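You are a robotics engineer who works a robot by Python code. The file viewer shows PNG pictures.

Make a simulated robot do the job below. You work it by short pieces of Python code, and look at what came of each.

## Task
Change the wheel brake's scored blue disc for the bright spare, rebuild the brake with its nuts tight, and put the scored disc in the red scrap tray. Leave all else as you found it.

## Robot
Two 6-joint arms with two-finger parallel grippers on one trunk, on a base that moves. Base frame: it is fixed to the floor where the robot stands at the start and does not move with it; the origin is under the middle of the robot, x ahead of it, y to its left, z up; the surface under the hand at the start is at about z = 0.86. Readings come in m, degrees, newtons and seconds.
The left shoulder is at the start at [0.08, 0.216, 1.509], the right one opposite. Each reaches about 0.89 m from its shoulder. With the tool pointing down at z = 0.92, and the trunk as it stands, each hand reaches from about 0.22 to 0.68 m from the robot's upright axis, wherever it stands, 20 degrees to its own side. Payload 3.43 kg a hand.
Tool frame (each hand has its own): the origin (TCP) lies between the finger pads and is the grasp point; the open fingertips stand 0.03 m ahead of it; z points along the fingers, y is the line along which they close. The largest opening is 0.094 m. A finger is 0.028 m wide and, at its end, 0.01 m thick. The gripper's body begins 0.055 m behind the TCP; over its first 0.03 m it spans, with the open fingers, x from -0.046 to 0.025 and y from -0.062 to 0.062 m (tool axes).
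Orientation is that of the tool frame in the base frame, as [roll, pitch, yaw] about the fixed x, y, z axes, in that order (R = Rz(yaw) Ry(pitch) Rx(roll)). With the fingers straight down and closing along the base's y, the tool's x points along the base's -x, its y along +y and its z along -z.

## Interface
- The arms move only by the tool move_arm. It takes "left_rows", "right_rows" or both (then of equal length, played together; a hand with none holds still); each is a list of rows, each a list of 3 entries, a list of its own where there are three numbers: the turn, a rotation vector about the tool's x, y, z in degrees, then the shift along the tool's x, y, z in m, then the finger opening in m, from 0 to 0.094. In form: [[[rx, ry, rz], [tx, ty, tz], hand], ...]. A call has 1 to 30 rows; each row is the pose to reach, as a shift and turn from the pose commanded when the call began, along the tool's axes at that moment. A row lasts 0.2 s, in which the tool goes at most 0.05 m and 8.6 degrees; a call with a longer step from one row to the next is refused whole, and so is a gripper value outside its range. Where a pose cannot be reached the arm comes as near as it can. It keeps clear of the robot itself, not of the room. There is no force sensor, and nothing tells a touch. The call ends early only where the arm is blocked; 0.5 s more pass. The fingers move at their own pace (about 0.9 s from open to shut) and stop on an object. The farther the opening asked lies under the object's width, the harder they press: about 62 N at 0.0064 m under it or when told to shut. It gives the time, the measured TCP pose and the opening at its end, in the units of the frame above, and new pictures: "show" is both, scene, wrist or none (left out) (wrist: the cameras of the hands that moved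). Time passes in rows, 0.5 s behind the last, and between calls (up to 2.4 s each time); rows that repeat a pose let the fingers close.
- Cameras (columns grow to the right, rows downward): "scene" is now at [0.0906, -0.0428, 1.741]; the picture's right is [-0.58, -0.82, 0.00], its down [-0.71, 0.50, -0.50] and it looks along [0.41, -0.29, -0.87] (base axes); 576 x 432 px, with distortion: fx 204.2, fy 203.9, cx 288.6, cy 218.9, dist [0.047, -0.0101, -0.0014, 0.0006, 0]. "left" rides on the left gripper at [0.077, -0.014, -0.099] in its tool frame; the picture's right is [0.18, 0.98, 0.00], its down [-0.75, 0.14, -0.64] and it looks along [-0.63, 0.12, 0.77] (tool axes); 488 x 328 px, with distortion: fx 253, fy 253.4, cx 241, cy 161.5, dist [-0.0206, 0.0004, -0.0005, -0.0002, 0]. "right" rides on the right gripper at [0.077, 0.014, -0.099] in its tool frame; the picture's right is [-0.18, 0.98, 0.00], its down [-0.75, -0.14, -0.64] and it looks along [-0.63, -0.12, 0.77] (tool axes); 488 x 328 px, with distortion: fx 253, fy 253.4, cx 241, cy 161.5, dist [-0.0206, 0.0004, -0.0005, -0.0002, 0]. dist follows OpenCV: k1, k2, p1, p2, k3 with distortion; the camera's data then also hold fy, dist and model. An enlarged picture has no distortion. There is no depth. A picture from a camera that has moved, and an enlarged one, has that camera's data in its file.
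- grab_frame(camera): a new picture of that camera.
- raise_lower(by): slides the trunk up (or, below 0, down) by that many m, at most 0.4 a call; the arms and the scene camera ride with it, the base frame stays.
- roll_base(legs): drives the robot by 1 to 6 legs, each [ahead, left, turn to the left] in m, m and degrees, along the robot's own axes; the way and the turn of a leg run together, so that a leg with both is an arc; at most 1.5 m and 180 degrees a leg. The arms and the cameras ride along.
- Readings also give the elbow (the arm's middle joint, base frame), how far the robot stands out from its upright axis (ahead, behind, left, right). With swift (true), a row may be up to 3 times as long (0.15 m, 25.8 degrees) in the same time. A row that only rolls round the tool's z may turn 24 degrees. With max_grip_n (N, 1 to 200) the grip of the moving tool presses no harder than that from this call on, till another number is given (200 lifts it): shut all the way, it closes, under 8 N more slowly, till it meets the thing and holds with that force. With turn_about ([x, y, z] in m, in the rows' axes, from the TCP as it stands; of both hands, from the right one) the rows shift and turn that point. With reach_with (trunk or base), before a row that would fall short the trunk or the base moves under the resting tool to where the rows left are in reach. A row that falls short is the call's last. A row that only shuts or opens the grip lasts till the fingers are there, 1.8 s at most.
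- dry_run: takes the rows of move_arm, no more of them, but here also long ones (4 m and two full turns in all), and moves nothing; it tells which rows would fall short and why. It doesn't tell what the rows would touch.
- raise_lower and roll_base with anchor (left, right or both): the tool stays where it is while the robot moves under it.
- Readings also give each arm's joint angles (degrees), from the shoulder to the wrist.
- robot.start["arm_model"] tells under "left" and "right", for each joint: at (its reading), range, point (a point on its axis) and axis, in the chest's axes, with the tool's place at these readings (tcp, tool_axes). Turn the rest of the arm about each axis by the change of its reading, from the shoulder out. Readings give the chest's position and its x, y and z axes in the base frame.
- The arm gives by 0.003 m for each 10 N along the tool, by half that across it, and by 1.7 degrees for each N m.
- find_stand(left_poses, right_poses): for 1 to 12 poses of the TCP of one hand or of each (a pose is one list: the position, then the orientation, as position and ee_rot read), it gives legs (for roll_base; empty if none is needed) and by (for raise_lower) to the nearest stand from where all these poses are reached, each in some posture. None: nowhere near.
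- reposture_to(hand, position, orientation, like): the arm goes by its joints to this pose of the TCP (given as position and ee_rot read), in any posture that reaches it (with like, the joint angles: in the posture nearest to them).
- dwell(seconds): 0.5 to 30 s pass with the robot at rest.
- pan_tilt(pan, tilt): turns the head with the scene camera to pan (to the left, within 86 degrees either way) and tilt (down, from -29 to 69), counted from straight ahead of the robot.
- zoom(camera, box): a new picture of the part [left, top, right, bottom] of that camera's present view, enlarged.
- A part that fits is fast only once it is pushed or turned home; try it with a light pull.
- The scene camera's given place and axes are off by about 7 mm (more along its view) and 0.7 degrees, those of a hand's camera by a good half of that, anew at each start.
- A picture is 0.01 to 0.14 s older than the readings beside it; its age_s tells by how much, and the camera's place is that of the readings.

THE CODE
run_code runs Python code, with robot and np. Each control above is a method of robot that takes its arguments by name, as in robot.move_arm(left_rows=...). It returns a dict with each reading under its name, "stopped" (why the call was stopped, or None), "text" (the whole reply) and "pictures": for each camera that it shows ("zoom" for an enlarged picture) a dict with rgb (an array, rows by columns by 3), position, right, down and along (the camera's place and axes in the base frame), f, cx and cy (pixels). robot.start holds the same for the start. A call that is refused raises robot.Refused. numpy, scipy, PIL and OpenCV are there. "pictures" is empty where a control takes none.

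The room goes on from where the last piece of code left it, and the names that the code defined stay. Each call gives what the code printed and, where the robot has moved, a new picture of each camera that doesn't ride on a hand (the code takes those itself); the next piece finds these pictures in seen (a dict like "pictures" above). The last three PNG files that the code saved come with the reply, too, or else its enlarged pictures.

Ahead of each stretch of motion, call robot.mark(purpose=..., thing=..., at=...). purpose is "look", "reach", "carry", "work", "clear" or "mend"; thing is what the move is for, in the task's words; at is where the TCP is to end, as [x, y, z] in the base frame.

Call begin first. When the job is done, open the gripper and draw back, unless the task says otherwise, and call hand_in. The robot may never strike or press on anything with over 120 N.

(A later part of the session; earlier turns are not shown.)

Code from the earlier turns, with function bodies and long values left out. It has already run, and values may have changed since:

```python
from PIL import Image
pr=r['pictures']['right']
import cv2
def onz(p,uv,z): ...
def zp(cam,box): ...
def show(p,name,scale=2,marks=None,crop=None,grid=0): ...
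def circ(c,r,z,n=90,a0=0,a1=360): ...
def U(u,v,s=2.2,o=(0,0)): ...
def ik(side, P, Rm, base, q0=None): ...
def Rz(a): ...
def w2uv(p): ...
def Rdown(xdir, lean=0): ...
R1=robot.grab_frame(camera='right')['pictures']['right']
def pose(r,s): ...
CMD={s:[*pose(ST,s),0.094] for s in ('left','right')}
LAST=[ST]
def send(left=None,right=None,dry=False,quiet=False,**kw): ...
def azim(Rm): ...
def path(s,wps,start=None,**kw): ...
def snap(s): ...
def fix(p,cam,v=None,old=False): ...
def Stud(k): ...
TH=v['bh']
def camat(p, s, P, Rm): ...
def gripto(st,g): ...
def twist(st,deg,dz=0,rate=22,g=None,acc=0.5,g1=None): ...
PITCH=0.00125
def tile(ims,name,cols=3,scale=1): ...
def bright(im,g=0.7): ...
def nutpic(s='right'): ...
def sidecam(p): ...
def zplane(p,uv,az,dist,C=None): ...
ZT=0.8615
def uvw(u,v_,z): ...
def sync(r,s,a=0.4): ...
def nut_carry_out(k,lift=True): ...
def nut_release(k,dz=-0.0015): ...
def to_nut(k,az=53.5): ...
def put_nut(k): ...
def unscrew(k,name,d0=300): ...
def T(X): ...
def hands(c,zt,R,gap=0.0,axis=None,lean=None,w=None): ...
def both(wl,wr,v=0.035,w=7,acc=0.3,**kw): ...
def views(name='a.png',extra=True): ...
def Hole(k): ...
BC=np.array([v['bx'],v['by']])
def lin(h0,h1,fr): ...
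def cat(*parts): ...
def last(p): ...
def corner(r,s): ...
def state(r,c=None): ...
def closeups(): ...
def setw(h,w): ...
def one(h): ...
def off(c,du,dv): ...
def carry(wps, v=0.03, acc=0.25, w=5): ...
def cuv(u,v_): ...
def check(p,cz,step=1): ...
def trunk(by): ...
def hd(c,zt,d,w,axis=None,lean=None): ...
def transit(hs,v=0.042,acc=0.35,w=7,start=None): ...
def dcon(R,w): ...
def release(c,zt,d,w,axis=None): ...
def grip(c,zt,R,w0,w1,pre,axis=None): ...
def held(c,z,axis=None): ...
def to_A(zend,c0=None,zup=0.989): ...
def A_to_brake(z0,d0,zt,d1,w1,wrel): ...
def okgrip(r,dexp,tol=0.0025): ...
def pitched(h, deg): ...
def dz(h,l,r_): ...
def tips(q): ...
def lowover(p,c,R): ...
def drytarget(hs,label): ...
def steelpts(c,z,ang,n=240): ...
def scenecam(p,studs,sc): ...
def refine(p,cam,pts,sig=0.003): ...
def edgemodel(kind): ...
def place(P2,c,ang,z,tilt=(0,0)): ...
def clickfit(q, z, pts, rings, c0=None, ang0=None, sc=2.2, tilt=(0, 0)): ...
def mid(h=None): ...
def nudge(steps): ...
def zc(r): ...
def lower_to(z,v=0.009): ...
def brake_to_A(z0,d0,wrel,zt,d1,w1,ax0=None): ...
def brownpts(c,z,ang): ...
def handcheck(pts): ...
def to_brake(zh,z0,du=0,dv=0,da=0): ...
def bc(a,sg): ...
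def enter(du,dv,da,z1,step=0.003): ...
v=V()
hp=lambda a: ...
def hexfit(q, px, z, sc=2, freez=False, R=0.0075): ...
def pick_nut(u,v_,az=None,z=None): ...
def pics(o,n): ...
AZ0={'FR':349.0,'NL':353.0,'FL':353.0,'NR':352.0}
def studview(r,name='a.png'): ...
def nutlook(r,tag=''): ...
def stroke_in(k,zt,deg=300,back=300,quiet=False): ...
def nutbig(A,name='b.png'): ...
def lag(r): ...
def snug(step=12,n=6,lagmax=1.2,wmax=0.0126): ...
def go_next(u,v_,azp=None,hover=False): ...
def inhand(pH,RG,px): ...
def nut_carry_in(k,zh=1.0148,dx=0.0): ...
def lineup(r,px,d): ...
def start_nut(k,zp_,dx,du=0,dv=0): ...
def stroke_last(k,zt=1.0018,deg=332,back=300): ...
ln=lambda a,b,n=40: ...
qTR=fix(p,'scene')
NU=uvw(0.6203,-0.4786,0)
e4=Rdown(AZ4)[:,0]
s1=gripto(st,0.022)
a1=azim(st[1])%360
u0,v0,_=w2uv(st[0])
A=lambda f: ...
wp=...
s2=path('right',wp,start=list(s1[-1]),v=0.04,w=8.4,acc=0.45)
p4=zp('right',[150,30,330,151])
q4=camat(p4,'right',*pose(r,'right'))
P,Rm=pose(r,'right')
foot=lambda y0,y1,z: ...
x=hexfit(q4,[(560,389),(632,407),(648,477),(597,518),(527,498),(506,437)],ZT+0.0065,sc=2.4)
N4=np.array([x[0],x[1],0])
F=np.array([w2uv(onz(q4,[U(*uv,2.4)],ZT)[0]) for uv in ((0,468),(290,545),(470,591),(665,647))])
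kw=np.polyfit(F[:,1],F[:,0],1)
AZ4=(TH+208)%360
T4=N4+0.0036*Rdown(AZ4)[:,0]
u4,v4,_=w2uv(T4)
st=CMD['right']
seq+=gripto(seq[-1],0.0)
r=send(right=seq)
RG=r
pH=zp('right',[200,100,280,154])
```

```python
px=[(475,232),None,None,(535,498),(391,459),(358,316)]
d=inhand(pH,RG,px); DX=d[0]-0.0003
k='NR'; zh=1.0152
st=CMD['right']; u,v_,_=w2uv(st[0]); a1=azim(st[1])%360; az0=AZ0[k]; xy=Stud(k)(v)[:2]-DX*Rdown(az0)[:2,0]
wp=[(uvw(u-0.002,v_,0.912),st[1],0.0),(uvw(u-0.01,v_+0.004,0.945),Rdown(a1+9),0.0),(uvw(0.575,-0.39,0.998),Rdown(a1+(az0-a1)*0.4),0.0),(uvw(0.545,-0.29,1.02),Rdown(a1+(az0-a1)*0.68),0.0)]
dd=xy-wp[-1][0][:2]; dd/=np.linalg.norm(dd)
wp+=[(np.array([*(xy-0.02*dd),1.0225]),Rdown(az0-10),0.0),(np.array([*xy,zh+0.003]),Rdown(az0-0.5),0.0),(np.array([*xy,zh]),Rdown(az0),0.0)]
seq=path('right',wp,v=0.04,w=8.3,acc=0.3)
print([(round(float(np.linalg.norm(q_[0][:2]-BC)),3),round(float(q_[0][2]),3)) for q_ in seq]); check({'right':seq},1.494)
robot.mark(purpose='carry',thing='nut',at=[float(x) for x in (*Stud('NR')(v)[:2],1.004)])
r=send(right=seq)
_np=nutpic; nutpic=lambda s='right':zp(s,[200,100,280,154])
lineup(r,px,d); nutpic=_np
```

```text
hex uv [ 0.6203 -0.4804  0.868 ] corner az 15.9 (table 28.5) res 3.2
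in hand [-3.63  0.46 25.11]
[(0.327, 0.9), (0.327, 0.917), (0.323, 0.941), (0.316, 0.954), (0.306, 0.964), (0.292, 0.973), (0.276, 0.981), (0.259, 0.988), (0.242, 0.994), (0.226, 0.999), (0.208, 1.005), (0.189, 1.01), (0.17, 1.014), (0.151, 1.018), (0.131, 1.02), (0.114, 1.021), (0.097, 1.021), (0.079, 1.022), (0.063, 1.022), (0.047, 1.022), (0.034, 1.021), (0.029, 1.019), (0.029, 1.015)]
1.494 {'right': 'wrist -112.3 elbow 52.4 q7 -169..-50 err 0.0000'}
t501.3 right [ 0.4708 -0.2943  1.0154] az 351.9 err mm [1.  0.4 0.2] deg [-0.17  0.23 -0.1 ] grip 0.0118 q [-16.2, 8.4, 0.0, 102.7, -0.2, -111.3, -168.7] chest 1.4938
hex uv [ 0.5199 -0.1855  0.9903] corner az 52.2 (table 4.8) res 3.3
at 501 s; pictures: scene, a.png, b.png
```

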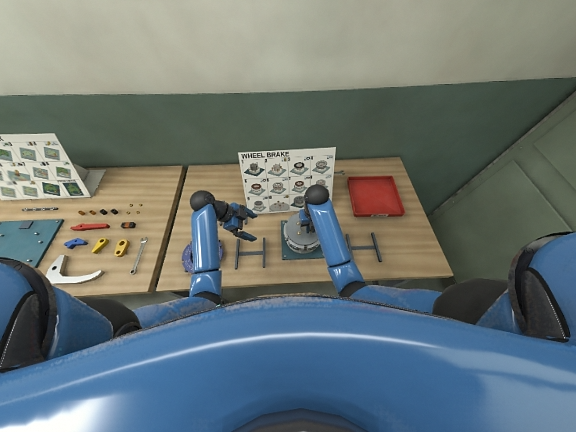

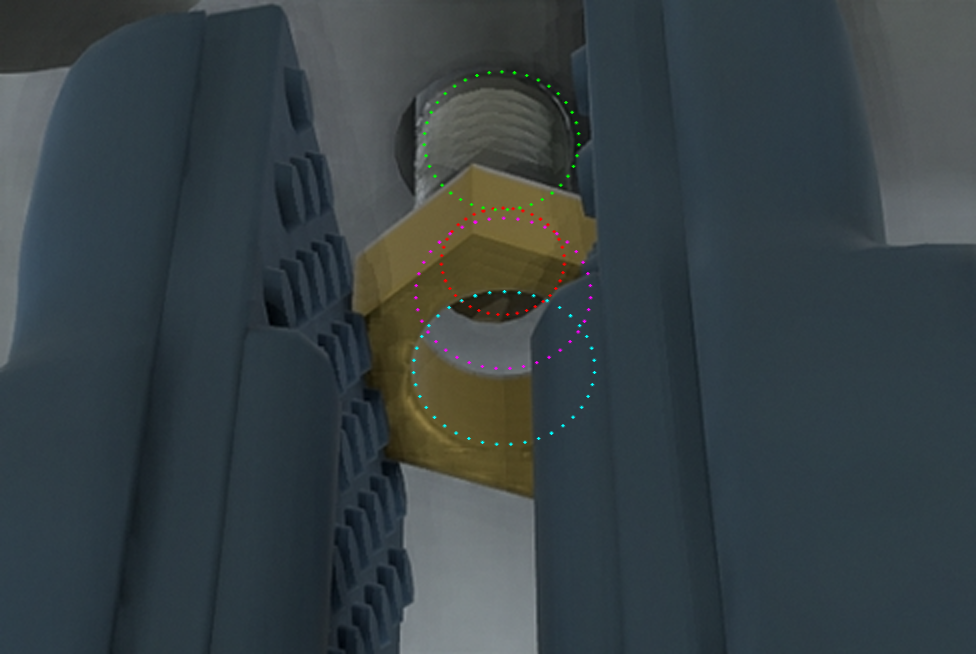

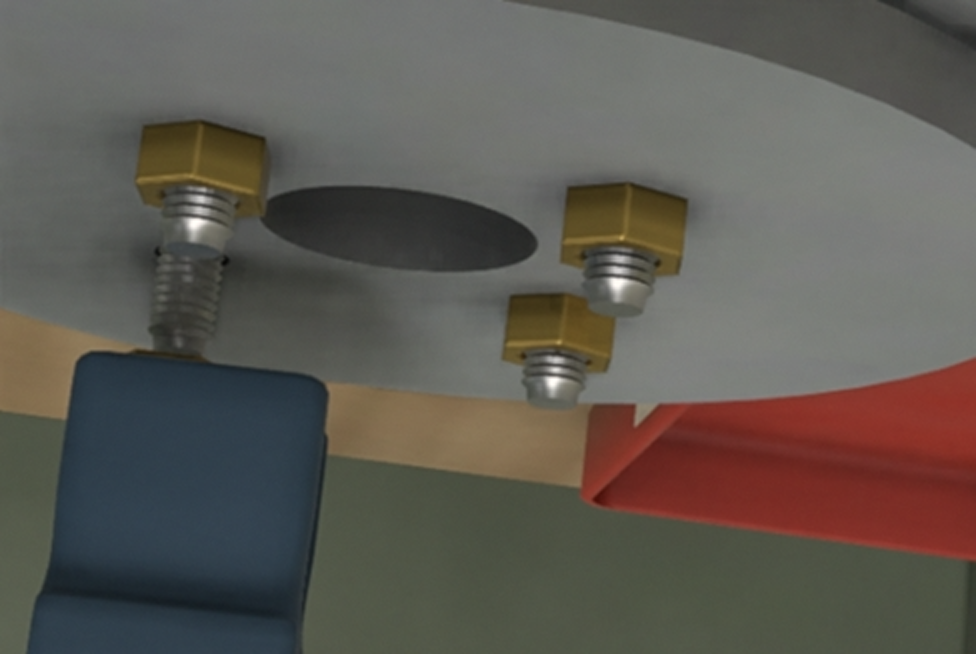

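```python
st=CMD['right']; Pt=st[0]+uvw(0,0.0003,0); zp_=1.005
seq=[(np.array([*Pt[:2],z]),st[1],0.0) for z in st[0][2]+(zp_-st[0][2])*np.array([0.2,0.5,0.78,1.0])]
robot.mark(purpose='work',thing='nut',at=[float(x) for x in (*Stud('NR')(v)[:2],1.0)])
r=None
for rate in (23.5,18,14,12.2):
    tw=twist(seq[-1],-300,-PITCH*300/360,rate=rate,acc=0.9)
    tw=[(q[0]+DX*(st[1][:,0]-q[1][:,0]),q[1],q[2]) for q in tw]
    if len(seq+tw)>30: continue
    try:
        r=send(right=seq+tw); print('rate',rate); break
    except robot.Refused as e: print(e)
if r is None:
    tw=twist(seq[-1],-300,-PITCH*300/360,rate=8.4,acc=0.9)
    tw=[(q[0]+DX*(st[1][:,0]-q[1][:,0]),q[1],q[2]) for q in tw]
    r=send(right=seq+tw)
pH=zp('right',[200,100,280,154]); nutbig(pH); D1=nutlook(r)
```

```text
t505.3 right [ 0.4692 -0.289   1.0053] az 52.0 err mm [0.8 1.8 1.3] deg [-0.08  0.06  0.  ] grip 0.0118 q [-16.8, 7.8, 0.0, 101.6, -0.1, -109.5, 131.9] chest 1.4938
rate 23.5
at 505 s; pictures: scene, b.png, a.png
```

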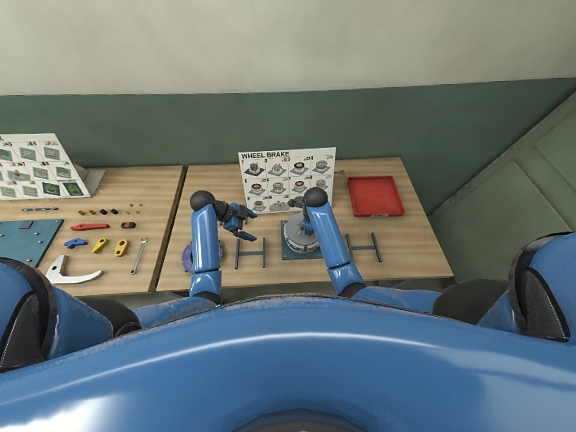

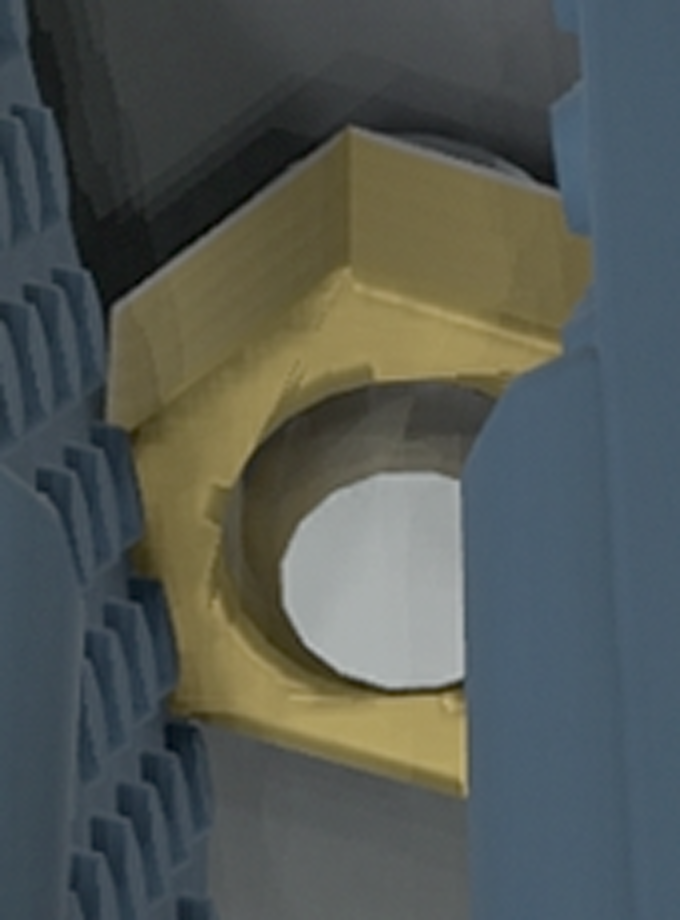

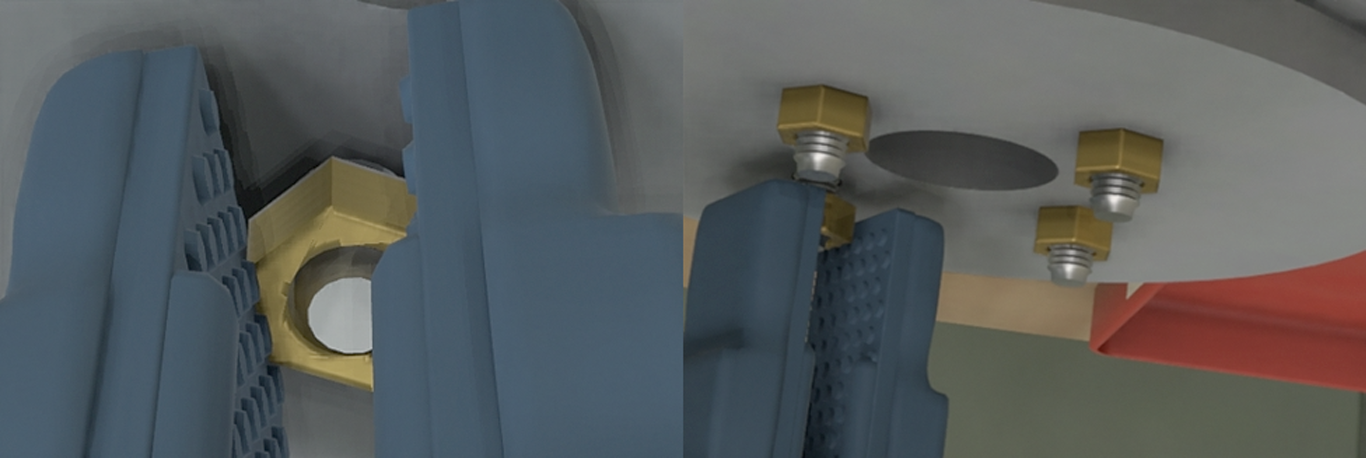

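```python
xy=Stud('NR')(v)[:2]; st=CMD['right']
seq=gripto(st,0.02); c0=(np.array([*xy,1.0035]),Rz(5)@st[1],0.02); seq+=[c0]+twist(c0,295,0,rate=23.5,acc=0.9)
seq+=gripto(seq[-1],0.0); s=seq[-1]; send(right=seq,quiet=True)
r=send(right=twist(s,-300,-PITCH*300/360,rate=23.5,acc=0.9))
ok=True
for zt in (1.0025,1.002):
    r=stroke_in('NR',zt)
    if lag(r)>0.6 or r['right_grip_width']>0.0124: ok=False; break
D2=nutlook(r); nutbig(D2[0],'c.png')
if ok:
    r=stroke_last('NR',deg=333)
    D3=nutlook(r); nutbig(D3[0])
```

```text
t513.0 right [ 0.4671 -0.2944  1.003 ] az 52.2 err mm [ 1.2 -0.2  0.5] deg [0.04 0.22 0.2 ] grip 0.0119 q [-16.4, 7.4, 0.0, 101.8, -0.1, -109.3, 131.3] chest 1.4938
t520.8 right [ 0.4646 -0.2935  1.0013] az 52.2 err mm [-1.3  0.7 -0.2] deg [-0.02  0.14  0.2 ] grip 0.0119 q [-16.4, 7.3, 0.0, 101.6, -0.1, -109.0, 131.4] chest 1.4938
t528.5 right [ 0.4655 -0.2938  0.9998] az 51.8 err mm [-0.4  0.4 -1.2] deg [ 0.04  0.22 -0.2 ] grip 0.0119 q [-16.2, 7.3, 0.0, 101.4, 0.0, -108.8, 131.5] chest 1.493
t537.5 right [ 0.4661 -0.2947  1.001 ] az 20.0 err mm [ 0.2 -0.5 -0. ] deg [ 0.13 -0.06  1.  ] grip 0.0124 q [-16.2, 7.2, 0.0, 101.6, 0.1, -108.8, 163.3] chest 1.4938
lag 1.00
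at 537 s; pictures: scene, c.png, a.png, b.png
```

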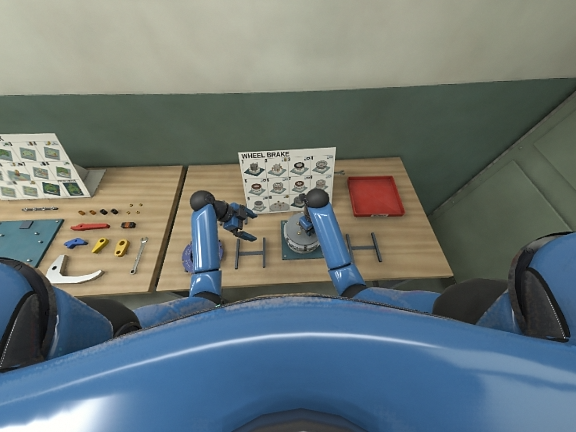

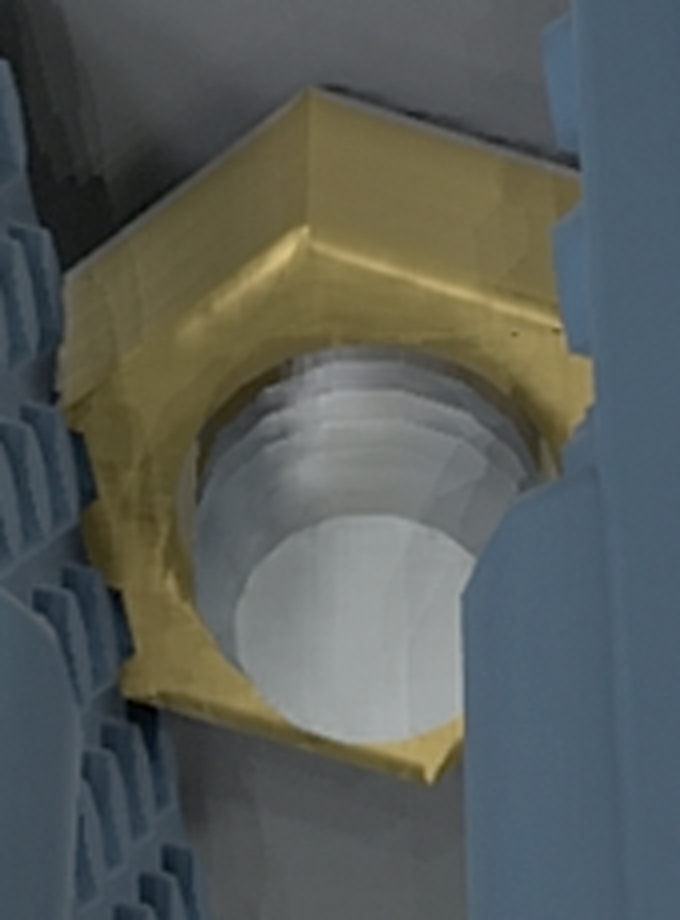

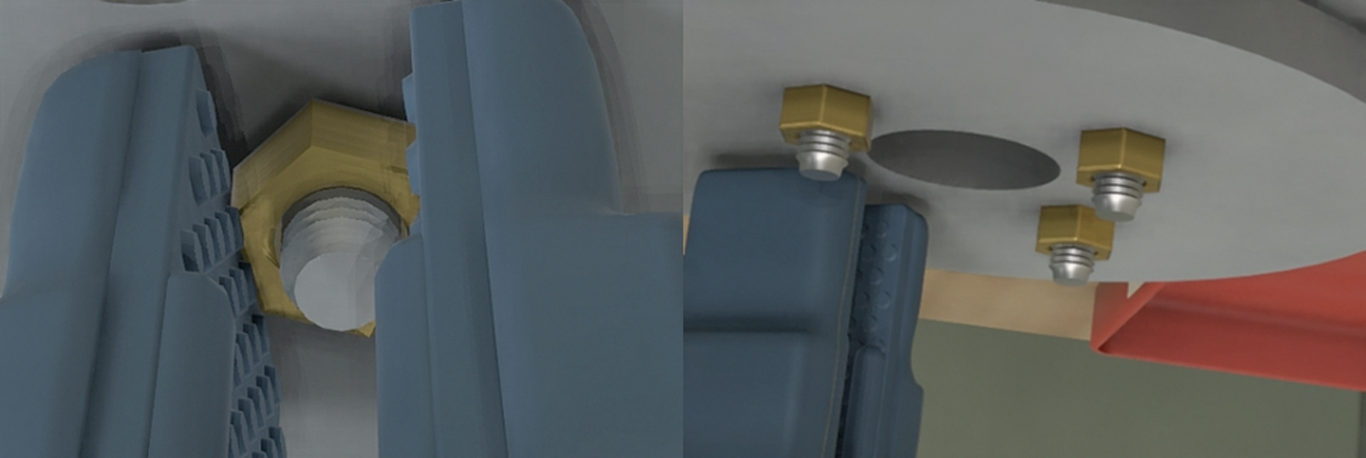

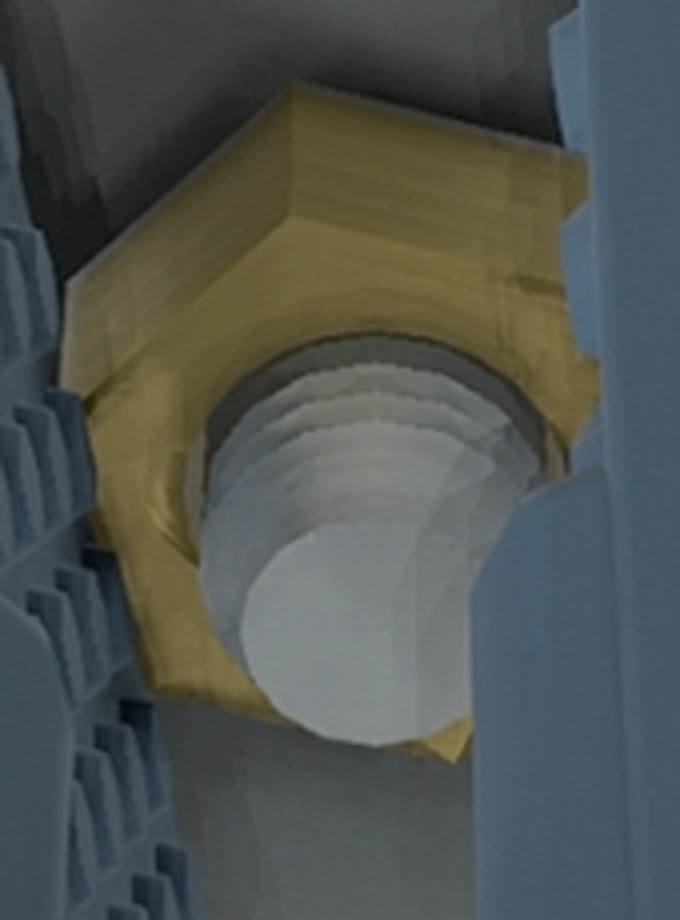

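```python
import linecache
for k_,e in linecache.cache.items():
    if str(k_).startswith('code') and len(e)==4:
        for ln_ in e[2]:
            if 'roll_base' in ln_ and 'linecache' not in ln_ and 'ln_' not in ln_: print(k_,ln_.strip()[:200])
print([np.round(w2uv(onz(qTR,[U(*uv,2)],ZT+0.03)[0]),3) for uv in ((303,708),(1012,700),(830,162),(198,169))])
print([np.round(w2uv(onz(qTR,[U(*uv,2)],ZT+0.003)[0]),3) for uv in ((793,216),(213,222))])
p=zp('scene',[170,225,242,279]); qB=fix(p,'scene'); 
show(qB,'a.png',2,marks=[(steelpts(cuv(0.482,0.285),0.880,TH-10),(255,255,0))])
S=snap('scene'); qs=fix(S,'scene')
for nm,uv in (('table FR',(455,277)),('table BR',(401,157)),('table FL',(157,291))): print(nm,np.round(w2uv(onz(qs,[uv],ZT)[0]),3))
show(qs,'b.png',2.4)
print(LAST[0]['text'])
```

```text
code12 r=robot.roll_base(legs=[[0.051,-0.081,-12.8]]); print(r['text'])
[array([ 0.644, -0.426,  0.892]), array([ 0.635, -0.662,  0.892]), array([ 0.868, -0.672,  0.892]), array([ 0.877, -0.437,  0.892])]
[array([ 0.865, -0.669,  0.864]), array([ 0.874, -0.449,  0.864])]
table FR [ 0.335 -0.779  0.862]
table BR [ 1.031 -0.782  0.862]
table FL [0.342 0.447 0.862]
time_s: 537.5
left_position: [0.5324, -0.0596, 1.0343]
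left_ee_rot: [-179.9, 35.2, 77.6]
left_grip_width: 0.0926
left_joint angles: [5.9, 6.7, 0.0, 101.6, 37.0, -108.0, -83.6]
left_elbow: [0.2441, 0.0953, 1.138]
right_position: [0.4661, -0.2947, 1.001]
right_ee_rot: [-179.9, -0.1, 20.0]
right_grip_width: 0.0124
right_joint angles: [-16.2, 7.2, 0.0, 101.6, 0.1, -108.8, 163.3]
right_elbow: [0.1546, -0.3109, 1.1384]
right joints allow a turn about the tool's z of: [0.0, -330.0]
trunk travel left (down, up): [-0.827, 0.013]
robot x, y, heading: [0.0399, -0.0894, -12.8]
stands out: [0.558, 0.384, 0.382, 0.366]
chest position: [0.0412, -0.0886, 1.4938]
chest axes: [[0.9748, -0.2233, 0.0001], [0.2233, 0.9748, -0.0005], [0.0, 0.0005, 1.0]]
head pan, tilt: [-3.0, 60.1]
at 537 s; pictures: a.png, b.png
```

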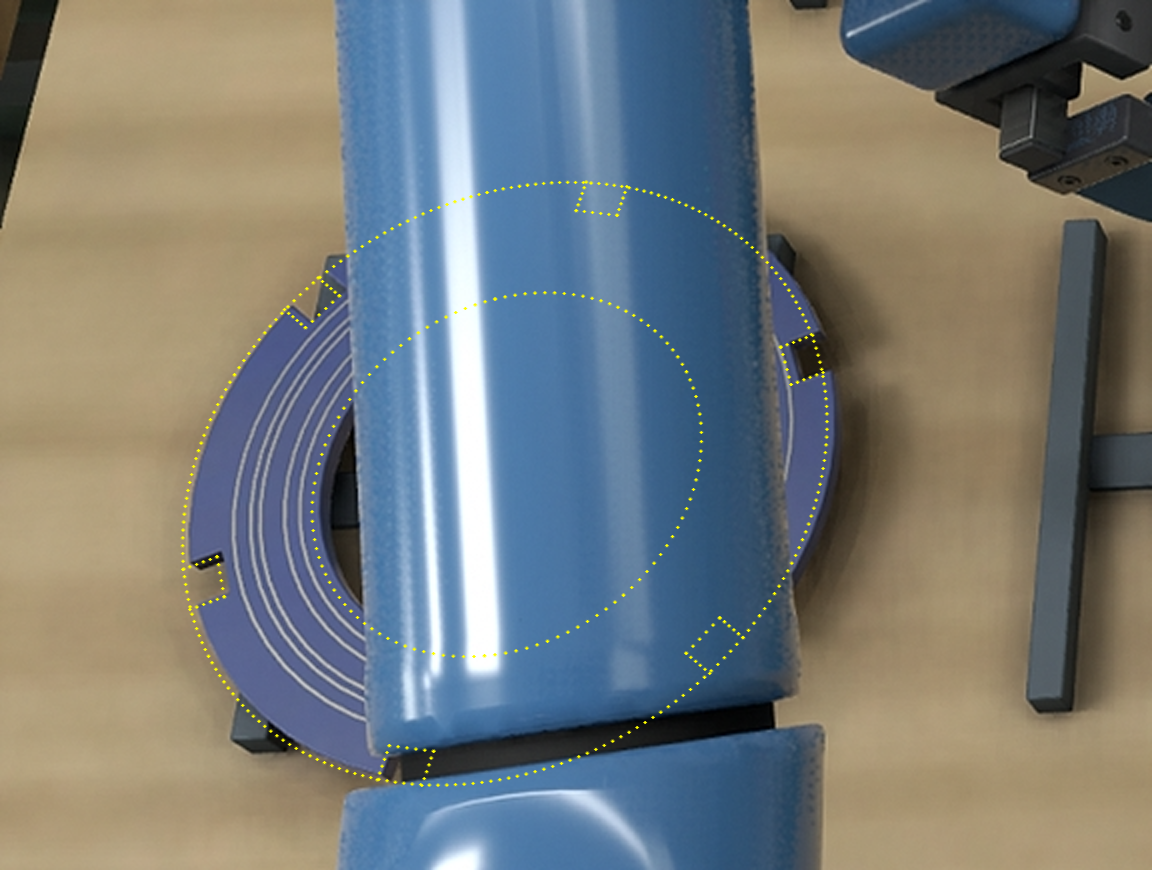

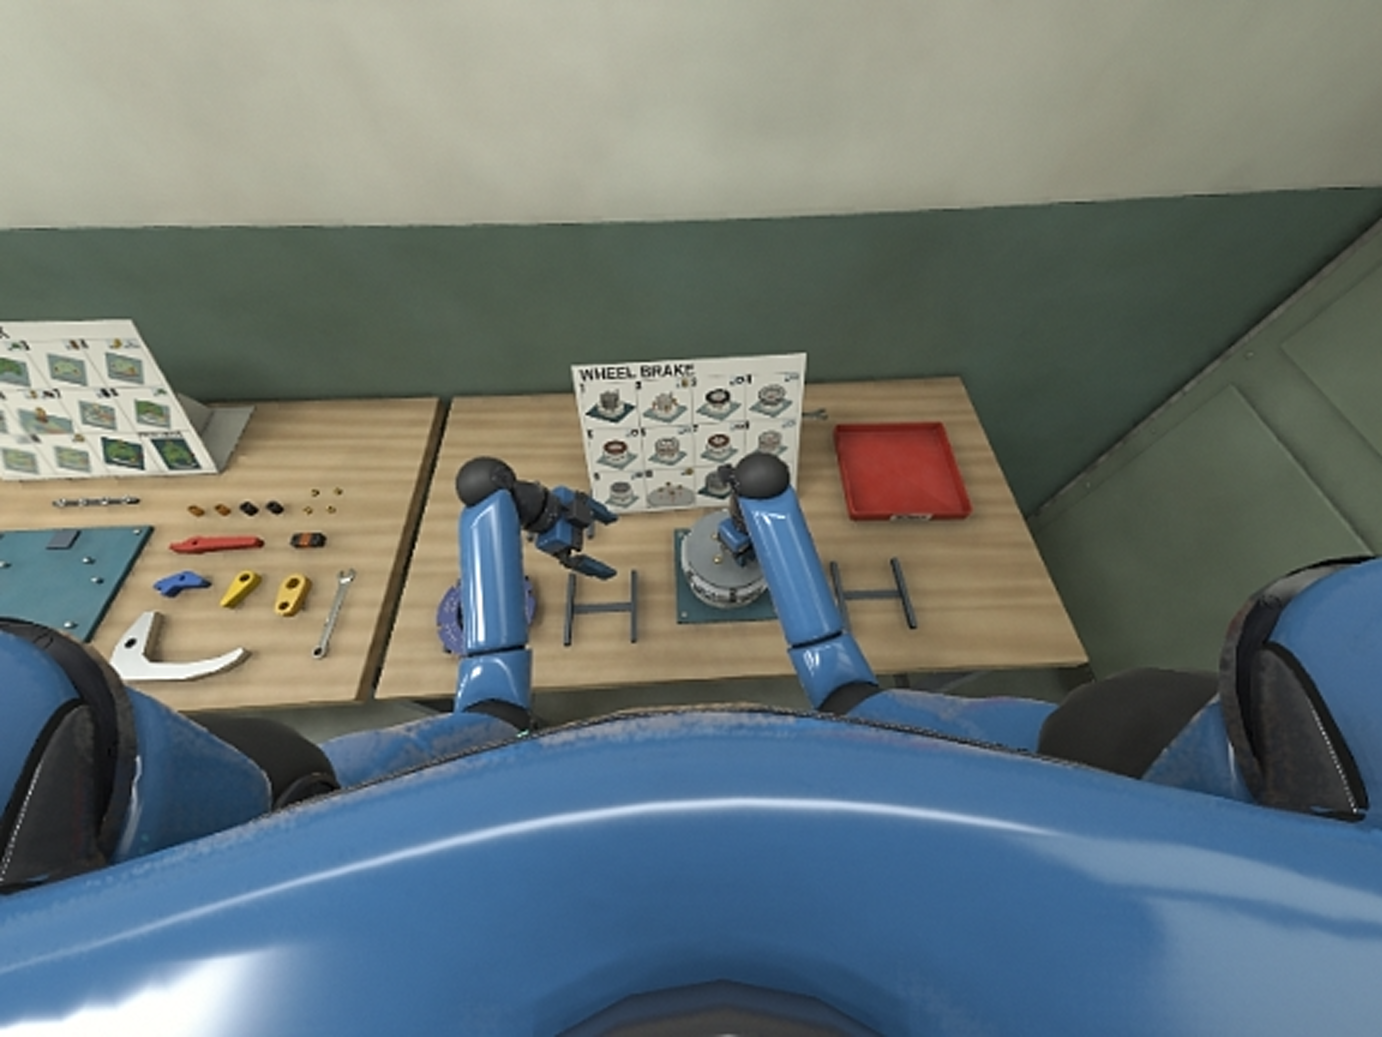

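```python
p=zp('scene',[330,240,470,330]); qU=fix(p,'scene'); Image.fromarray(cv2.resize(bright(p['rgb'],.6),None,fx=2.2,fy=2.2,interpolation=cv2.INTER_CUBIC)).save('a.png')
p=zp('scene',[90,250,230,340]); qU2=fix(p,'scene'); Image.fromarray(cv2.resize(bright(p['rgb'],.6),None,fx=2.2,fy=2.2,interpolation=cv2.INTER_CUBIC)).save('b.png')
tile([bright(pr['rgb']),bright(R1['rgb']),bright(robot.start['pictures']['scene']['rgb'])],'c.png',2,1.2)
```

```text
at 537 s; pictures: a.png, b.png, c.png
```

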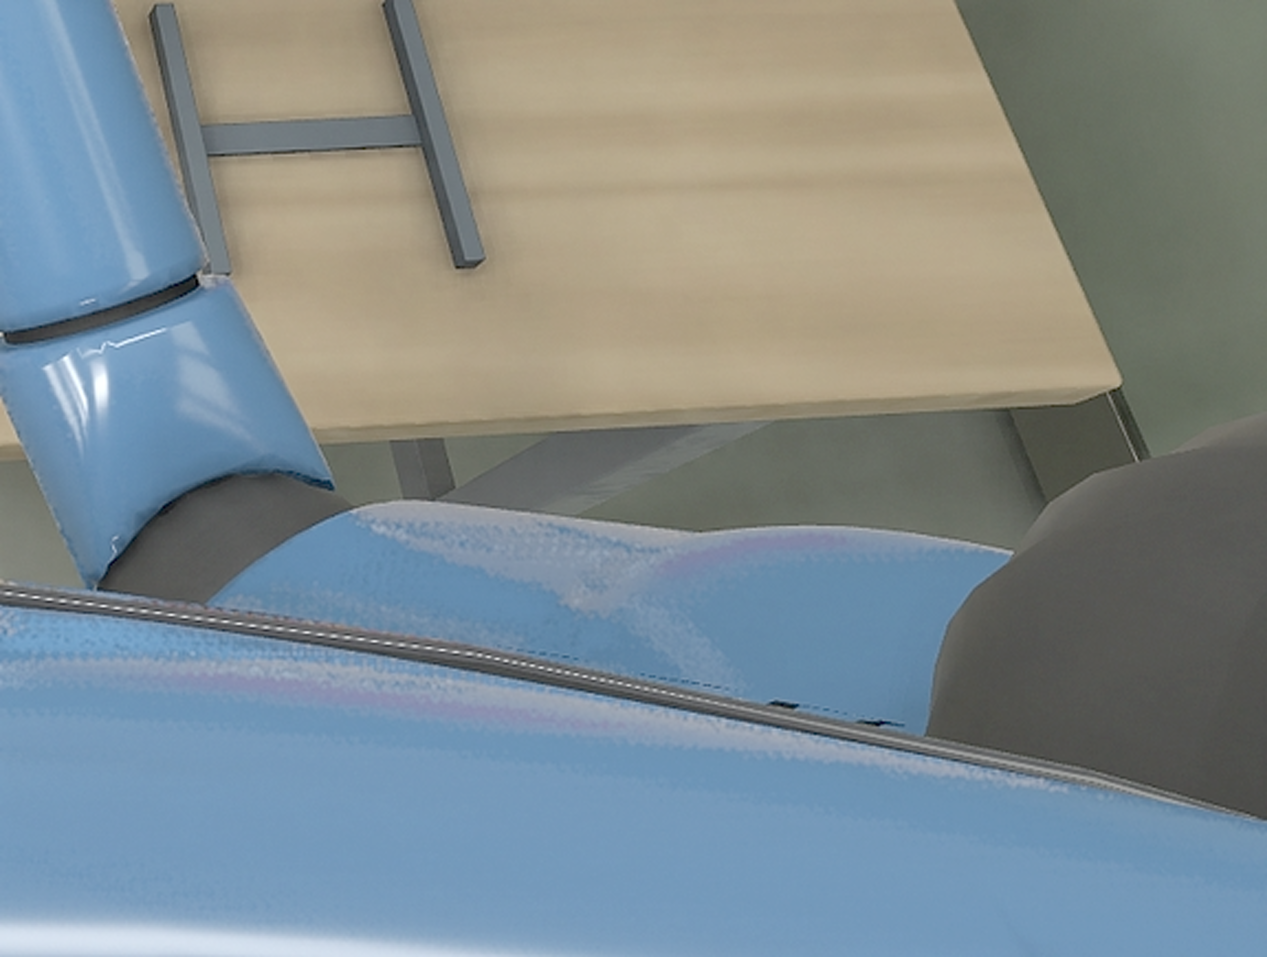

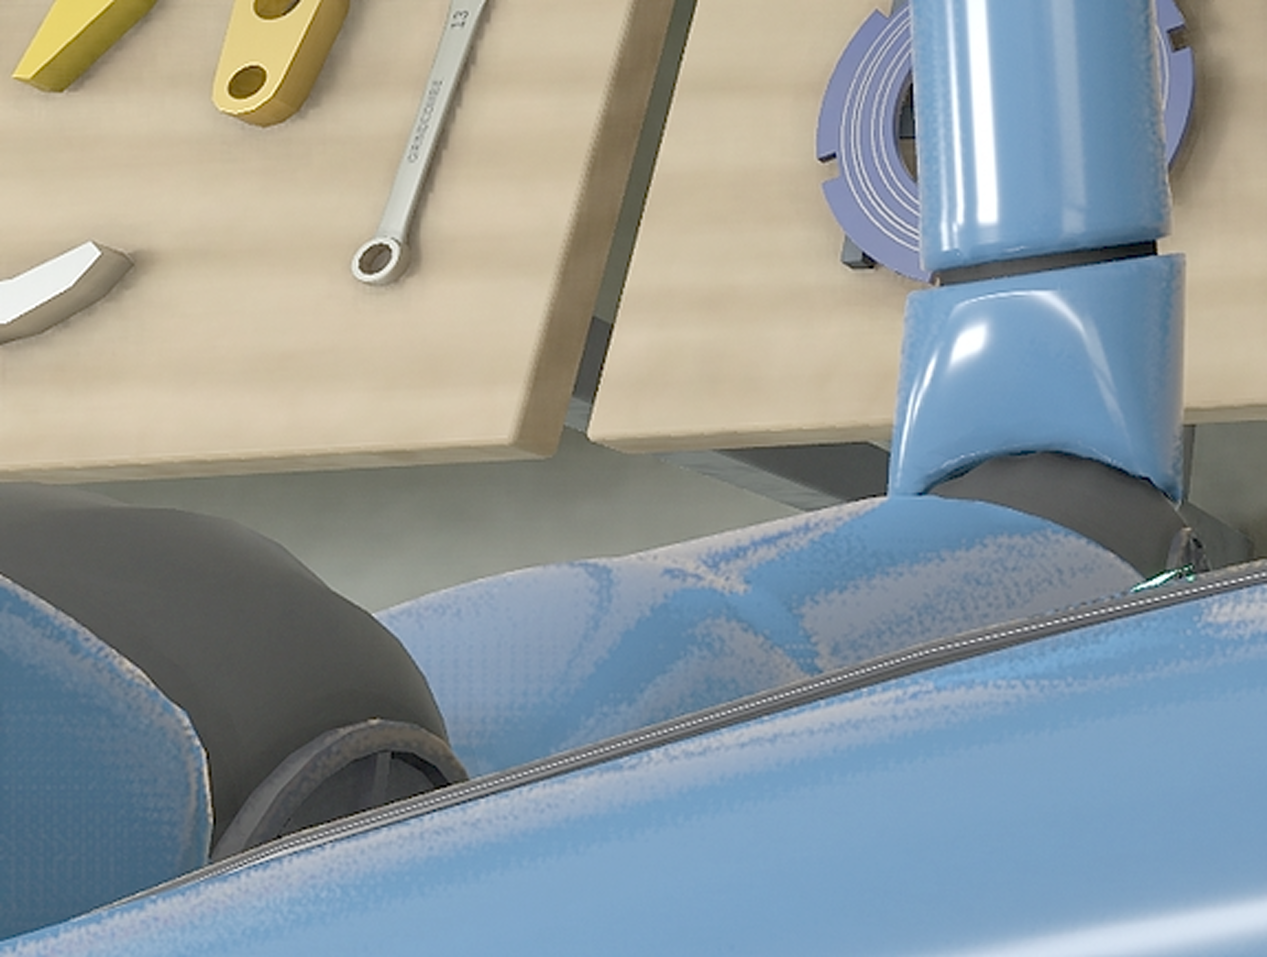

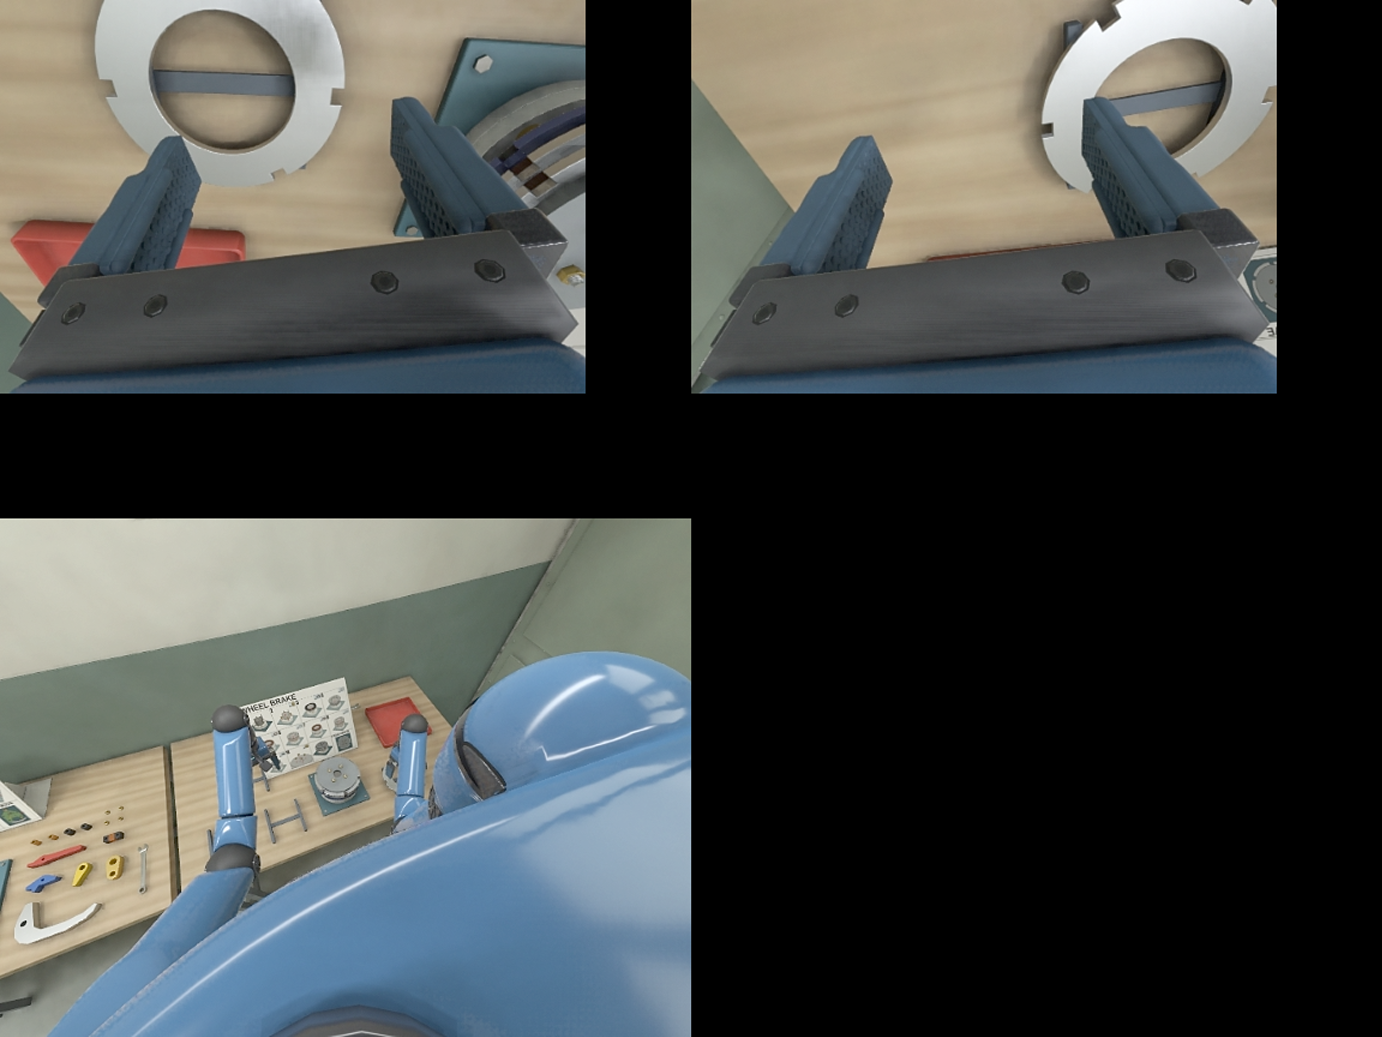

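```python
print('cam',np.round(w2uv(qU['position']),3))
for nm,uv in (('wall foot',(1000,415)),('wall foot',(1040,505)),('rail',(393,442)),('rail',(403,497)),('leg far edge',(555,433)),('leg far edge',(440,498)),('leg near edge',(778,422)),('leg near edge',(570,514))):
    print(nm,[tuple(np.round(w2uv(onz(qU,[U(*uv,2.2)],z)[0])[:2],3).tolist()) for z in (0,0.1,0.2,0.3,0.45)])
TC=uvw(0.756,-0.549,0)
for (bu,bv,hd_) in ((0.062,-0.078,-45),(0.07,-0.2,-30),(0.07,-0.25,-25),(0.06,-0.3,-22),(0.09,-0.35,-28),(0.09,-0.25,-30),(0.1,-0.2,-35)):
    b=uvw(bu,bv,0)
    for cz in (1.494,1.42):
        a=np.radians(160); Pt=TC+uvw(np.cos(a),np.sin(a),0)*0.064+[0,0,0.897]
        out=[]
        for z in (0.897,1.04):
            q_,e,ea=ik('left',np.array([*Pt[:2],z]),Rdown(TH+70),(b[0],b[1],TH+hd_,cz)); out.append((q_.round(0).tolist(),round(e*1000,1)))
        print((bu,bv,hd_),cz,out)
```

```text
cam [ 0.152 -0.078  1.74 ]
wall foot [(0.507, -1.34), (0.487, -1.268), (0.466, -1.195), (0.446, -1.123), (0.415, -1.014)]
wall foot [(0.429, -1.343), (0.413, -1.271), (0.397, -1.198), (0.381, -1.125), (0.357, -1.016)]
rail [(0.513, -0.79), (0.492, -0.749), (0.471, -0.708), (0.451, -0.667), (0.419, -0.605)]
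rail [(0.465, -0.786), (0.447, -0.746), (0.429, -0.705), (0.411, -0.664), (0.384, -0.603)]
leg far edge [(0.513, -0.936), (0.492, -0.887), (0.471, -0.838), (0.451, -0.788), (0.419, -0.714)]
leg far edge [(0.463, -0.819), (0.445, -0.776), (0.427, -0.733), (0.409, -0.691), (0.382, -0.627)]
leg near edge [(0.512, -1.139), (0.491, -1.078), (0.47, -1.017), (0.45, -0.956), (0.419, -0.864)]
leg near edge [(0.443, -0.929), (0.427, -0.88), (0.41, -0.831), (0.393, -0.782), (0.368, -0.709)]
(0.062, -0.078, -45) 1.494 [([-7.0, 52.0, 0.0, 12.0, 0.0, -50.0, -58.0], np.float64(70.5)), ([-7.0, 64.0, 0.0, 12.0, 0.0, -69.0, -58.0], np.float64(27.5))]
(0.062, -0.078, -45) 1.42 [([-7.0, 58.0, 0.0, 12.0, 0.0, -60.0, -58.0], np.float64(44.7)), ([-7.0, 70.0, 0.0, 12.0, -0.0, -78.0, -58.0], np.float64(14.9))]
(0.07, -0.2, -30) 1.494 [([-17.0, 51.0, 0.0, 12.0, 0.0, -54.0, -63.0], np.float64(48.2)), ([-17.0, 63.0, 0.0, 12.0, 0.0, -73.0, -63.0], np.float64(7.8))]
(0.07, -0.2, -30) 1.42 [([-17.0, 57.0, 0.0, 12.0, 0.0, -64.0, -63.0], np.float64(23.9)), ([-17.0, 61.0, 0.0, 30.0, 0.0, -91.0, -63.0], np.float64(0.0))]
(0.07, -0.25, -25) 1.494 [([-19.0, 51.0, 0.0, 12.0, 0.0, -55.0, -66.0], np.float64(39.6)), ([-19.0, 63.0, 0.0, 12.0, 0.0, -75.0, -66.0], np.float64(0.3))]
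(0.07, -0.25, -25) 1.42 [([-19.0, 57.0, 0.0, 12.0, 0.0, -66.0, -66.0], np.float64(16.0)), ([-19.0, 55.0, 0.0, 42.0, 0.0, -97.0, -66.0], np.float64(0.0))]
(0.06, -0.3, -22) 1.494 [([-18.0, 51.0, 0.0, 12.0, 0.0, -56.0, -70.0], np.float64(32.2)), ([-18.0, 52.0, 0.0, 34.0, 0.0, -86.0, -70.0], np.float64(0.0))]
(0.06, -0.3, -22) 1.42 [([-18.0, 57.0, 0.0, 12.0, 0.0, -67.0, -70.0], np.float64(9.1)), ([-18.0, 51.0, 0.0, 50.0, 0.0, -101.0, -70.0], np.float64(0.0))]
(0.09, -0.35, -28) 1.494 [([-9.0, 38.0, 0.0, 34.0, 0.0, -73.0, -73.0], np.float64(0.0)), ([-9.0, 33.0, 0.0, 70.0, -0.0, -103.0, -73.0], np.float64(0.0))]
(0.09, -0.35, -28) 1.42 [([-9.0, 33.0, 0.0, 58.0, -0.0, -91.0, -73.0], np.float64(0.0)), ([-9.0, 36.0, 0.0, 79.0, -0.0, -114.0, -73.0], np.float64(0.0))]
(0.09, -0.25, -30) 1.494 [([-15.0, 50.0, 0.0, 12.0, 0.0, -58.0, -65.0], np.float64(21.3)), ([-15.0, 45.0, 0.0, 47.0, 0.0, -93.0, -65.0], np.float64(0.0))]
(0.09, -0.25, -30) 1.42 [([-15.0, 52.0, 0.0, 21.0, 0.0, -74.0, -65.0], np.float64(0.0)), ([-15.0, 46.0, 0.0, 59.0, 0.0, -105.0, -65.0], np.float64(0.0))]
(0.1, -0.2, -35) 1.494 [([-13.0, 51.0, 0.0, 12.0, 0.0, -57.0, -62.0], np.float64(26.3)), ([-13.0, 48.0, 0.0, 42.0, 0.0, -90.0, -62.0], np.float64(0.0))]
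(0.1, -0.2, -35) 1.42 [([-13.0, 57.0, 0.0, 12.0, 0.0, -68.0, -62.0], np.float64(3.5)), ([-13.0, 48.0, 0.0, 55.0, 0.0, -104.0, -62.0], np.float64(0.0))]
at 537 s; pictures: none, as the robot has not moved
```

```python
CB2=uvw(0.482,0.284,0); ea=uvw(np.cos(np.radians(190)),np.sin(np.radians(190)),0); TB=CB2+0.068*ea; RB_=Rdown(TH+100)
st=CMD['right']; s1=gripto(st,0.03); a1=azim(st[1])%360; u0,v0,_=w2uv(st[0])
Rr=path('right',[(uvw(u0,v0,1.013),Rdown(a1+12),0.03),(uvw(u0-0.004,v0-0.015,1.024),Rdown(a1+28),0.035),(uvw(0.49,-0.30,1.025),Rdown(a1+70),0.06),(uvw(0.465,-0.39,1.015),Rdown(a1+100),0.094)],start=list(s1[-1]),v=0.035,w=8.3,acc=0.35)
L=path('left',[(uvw(0.47,0.17,1.01),Rdown(TH+95,17),0.075),(TB+[0,0,0.955],Rdown(TH+100,2),0.058),(TB+[0,0,0.925],RB_,0.056)],v=0.032,w=6,acc=0.3)
print(len(L),len(Rr)); check({'left':L+[(TB+[0,0,0.901],RB_,0.056)],'right':Rr},1.494)
print([(round(float(np.linalg.norm(q_[0][:2]-BC)),3),round(float(q_[0][2]),3)) for q_ in Rr])
for P_ in (uvw(0.48,0.15,1.04),uvw(0.50,0.15,1.045),uvw(0.52,0.15,1.045)):
    for ln_ in (0,):
        cp=LAST[0]['chest position']; q_,e,ea_=ik('left',P_,Rdown(TH+97),(cp[0],cp[1],-12.9,1.494)); print(w2uv(P_),q_.round(1),e)
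for (bu,bv,hd_) in ((0.085,-0.35,-27),(0.085,-0.36,-27),(0.09,-0.36,-28)):
    b=uvw(bu,bv,0); a=np.radians(160); Pt=TC+uvw(np.cos(a),np.sin(a),0)*0.066
    print((bu,bv,hd_),[ik('left',np.array([*Pt[:2],z]),Rdown(TH+70),(b[0],b[1],TH+hd_,1.494))[0].round(0).tolist() for z in (0.894,1.0)])
```

```text
13 15
1.494 {'left': 'wrist -112.8 elbow 100.2 q7 -108..-84 err 0.0000', 'right': 'wrist -114.3 elbow 101.6 q7 32..162 err 0.0000'}
[(0.032, 1.003), (0.032, 1.008), (0.032, 1.014), (0.038, 1.021), (0.049, 1.024), (0.064, 1.024), (0.083, 1.025), (0.105, 1.025), (0.127, 1.025), (0.147, 1.025), (0.173, 1.024), (0.198, 1.021), (0.22, 1.018), (0.234, 1.016), (0.239, 1.015)]
[0.48 0.15 1.04] [   2.4   -0.5    0.   117.2   -0.  -115.   -85. ] 0.003966324842132158
[0.5   0.15  1.045] [   2.2    2.6    0.   114.4   -0.  -115.   -84.9] 0.00484911822880454
[0.52  0.15  1.045] [   2.1    5.9    0.   110.6   -0.  -115.   -84.8] 0.003792929824514485
(0.085, -0.35, -27) [[-10.0, 42.0, 0.0, 27.0, 0.0, -69.0, -73.0], [-10.0, 34.0, 0.0, 61.0, -0.0, -95.0, -73.0]]
(0.085, -0.36, -27) [[-9.0, 39.0, 0.0, 33.0, 0.0, -71.0, -74.0], [-9.0, 32.0, 0.0, 64.0, -0.0, -96.0, -74.0]]
(0.09, -0.36, -28) [[-8.0, 36.0, 0.0, 38.0, -0.0, -74.0, -74.0], [-8.0, 31.0, 0.0, 66.0, -0.0, -97.0, -74.0]]
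at 537 s; pictures: none, as the robot has not moved
```

```python
robot.mark(purpose='clear',thing='nut',at=[float(x) for x in Rr[-1][0]])
r=send(right=s1)
robot.mark(purpose='reach',thing='scored blue disc',at=[float(TB[0]),float(TB[1]),0.901])
r=send(left=L,right=Rr)
pD=zp('left',[100,0,380,188]); qD=camat(pD,'left',*pose(r,'left')); P,Rm=pose(r,'left')
foot=lambda ys,z:np.array([P+Rm@np.array([x,s*y,0])+[0,0,z-P[2]] for s in (1,-1) for x in np.linspace(-.014,.014,8) for y in ys])
show(qD,'a.png',2.4,marks=[(steelpts(CB2[:2],0.880,TH-10),(255,255,0)),(foot((0.028,0.038),0.88),(255,0,0))])
S31=zp('scene',[268,206,340,260]); show(S31,'b.png',2.2)
```

```text
t538.4 right [ 0.4664 -0.2963  1.0013] az 18.8 err mm [ 0.5 -2.1  0.3] deg [ 0.13 -0.06 -0.2 ] grip 0.0301 q [-16.1, 7.2, 0.0, 101.6, 0.1, -108.8, 164.4] chest 1.4937
t542.1 left [0.4632 0.1751 0.9247] az 87.5 err mm [-1.2 -0.1 -0.3] deg [0.1  0.1  0.08] grip 0.0564 q [26.4, -8.4, 0.0, 105.1, -0.1, -96.7, -105.9] chest 1.4937
t542.1 right [ 0.3689 -0.4827  1.0164] az 118.7 err mm [ 0.  -0.8  1.4] deg [-0.21 -0.23 -0.3 ] grip 0.0922 q [16.2, -0.8, 0.0, 113.8, 0.0, -112.8, 32.2] chest 1.4937
at 542 s; pictures: scene, a.png, b.png
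```

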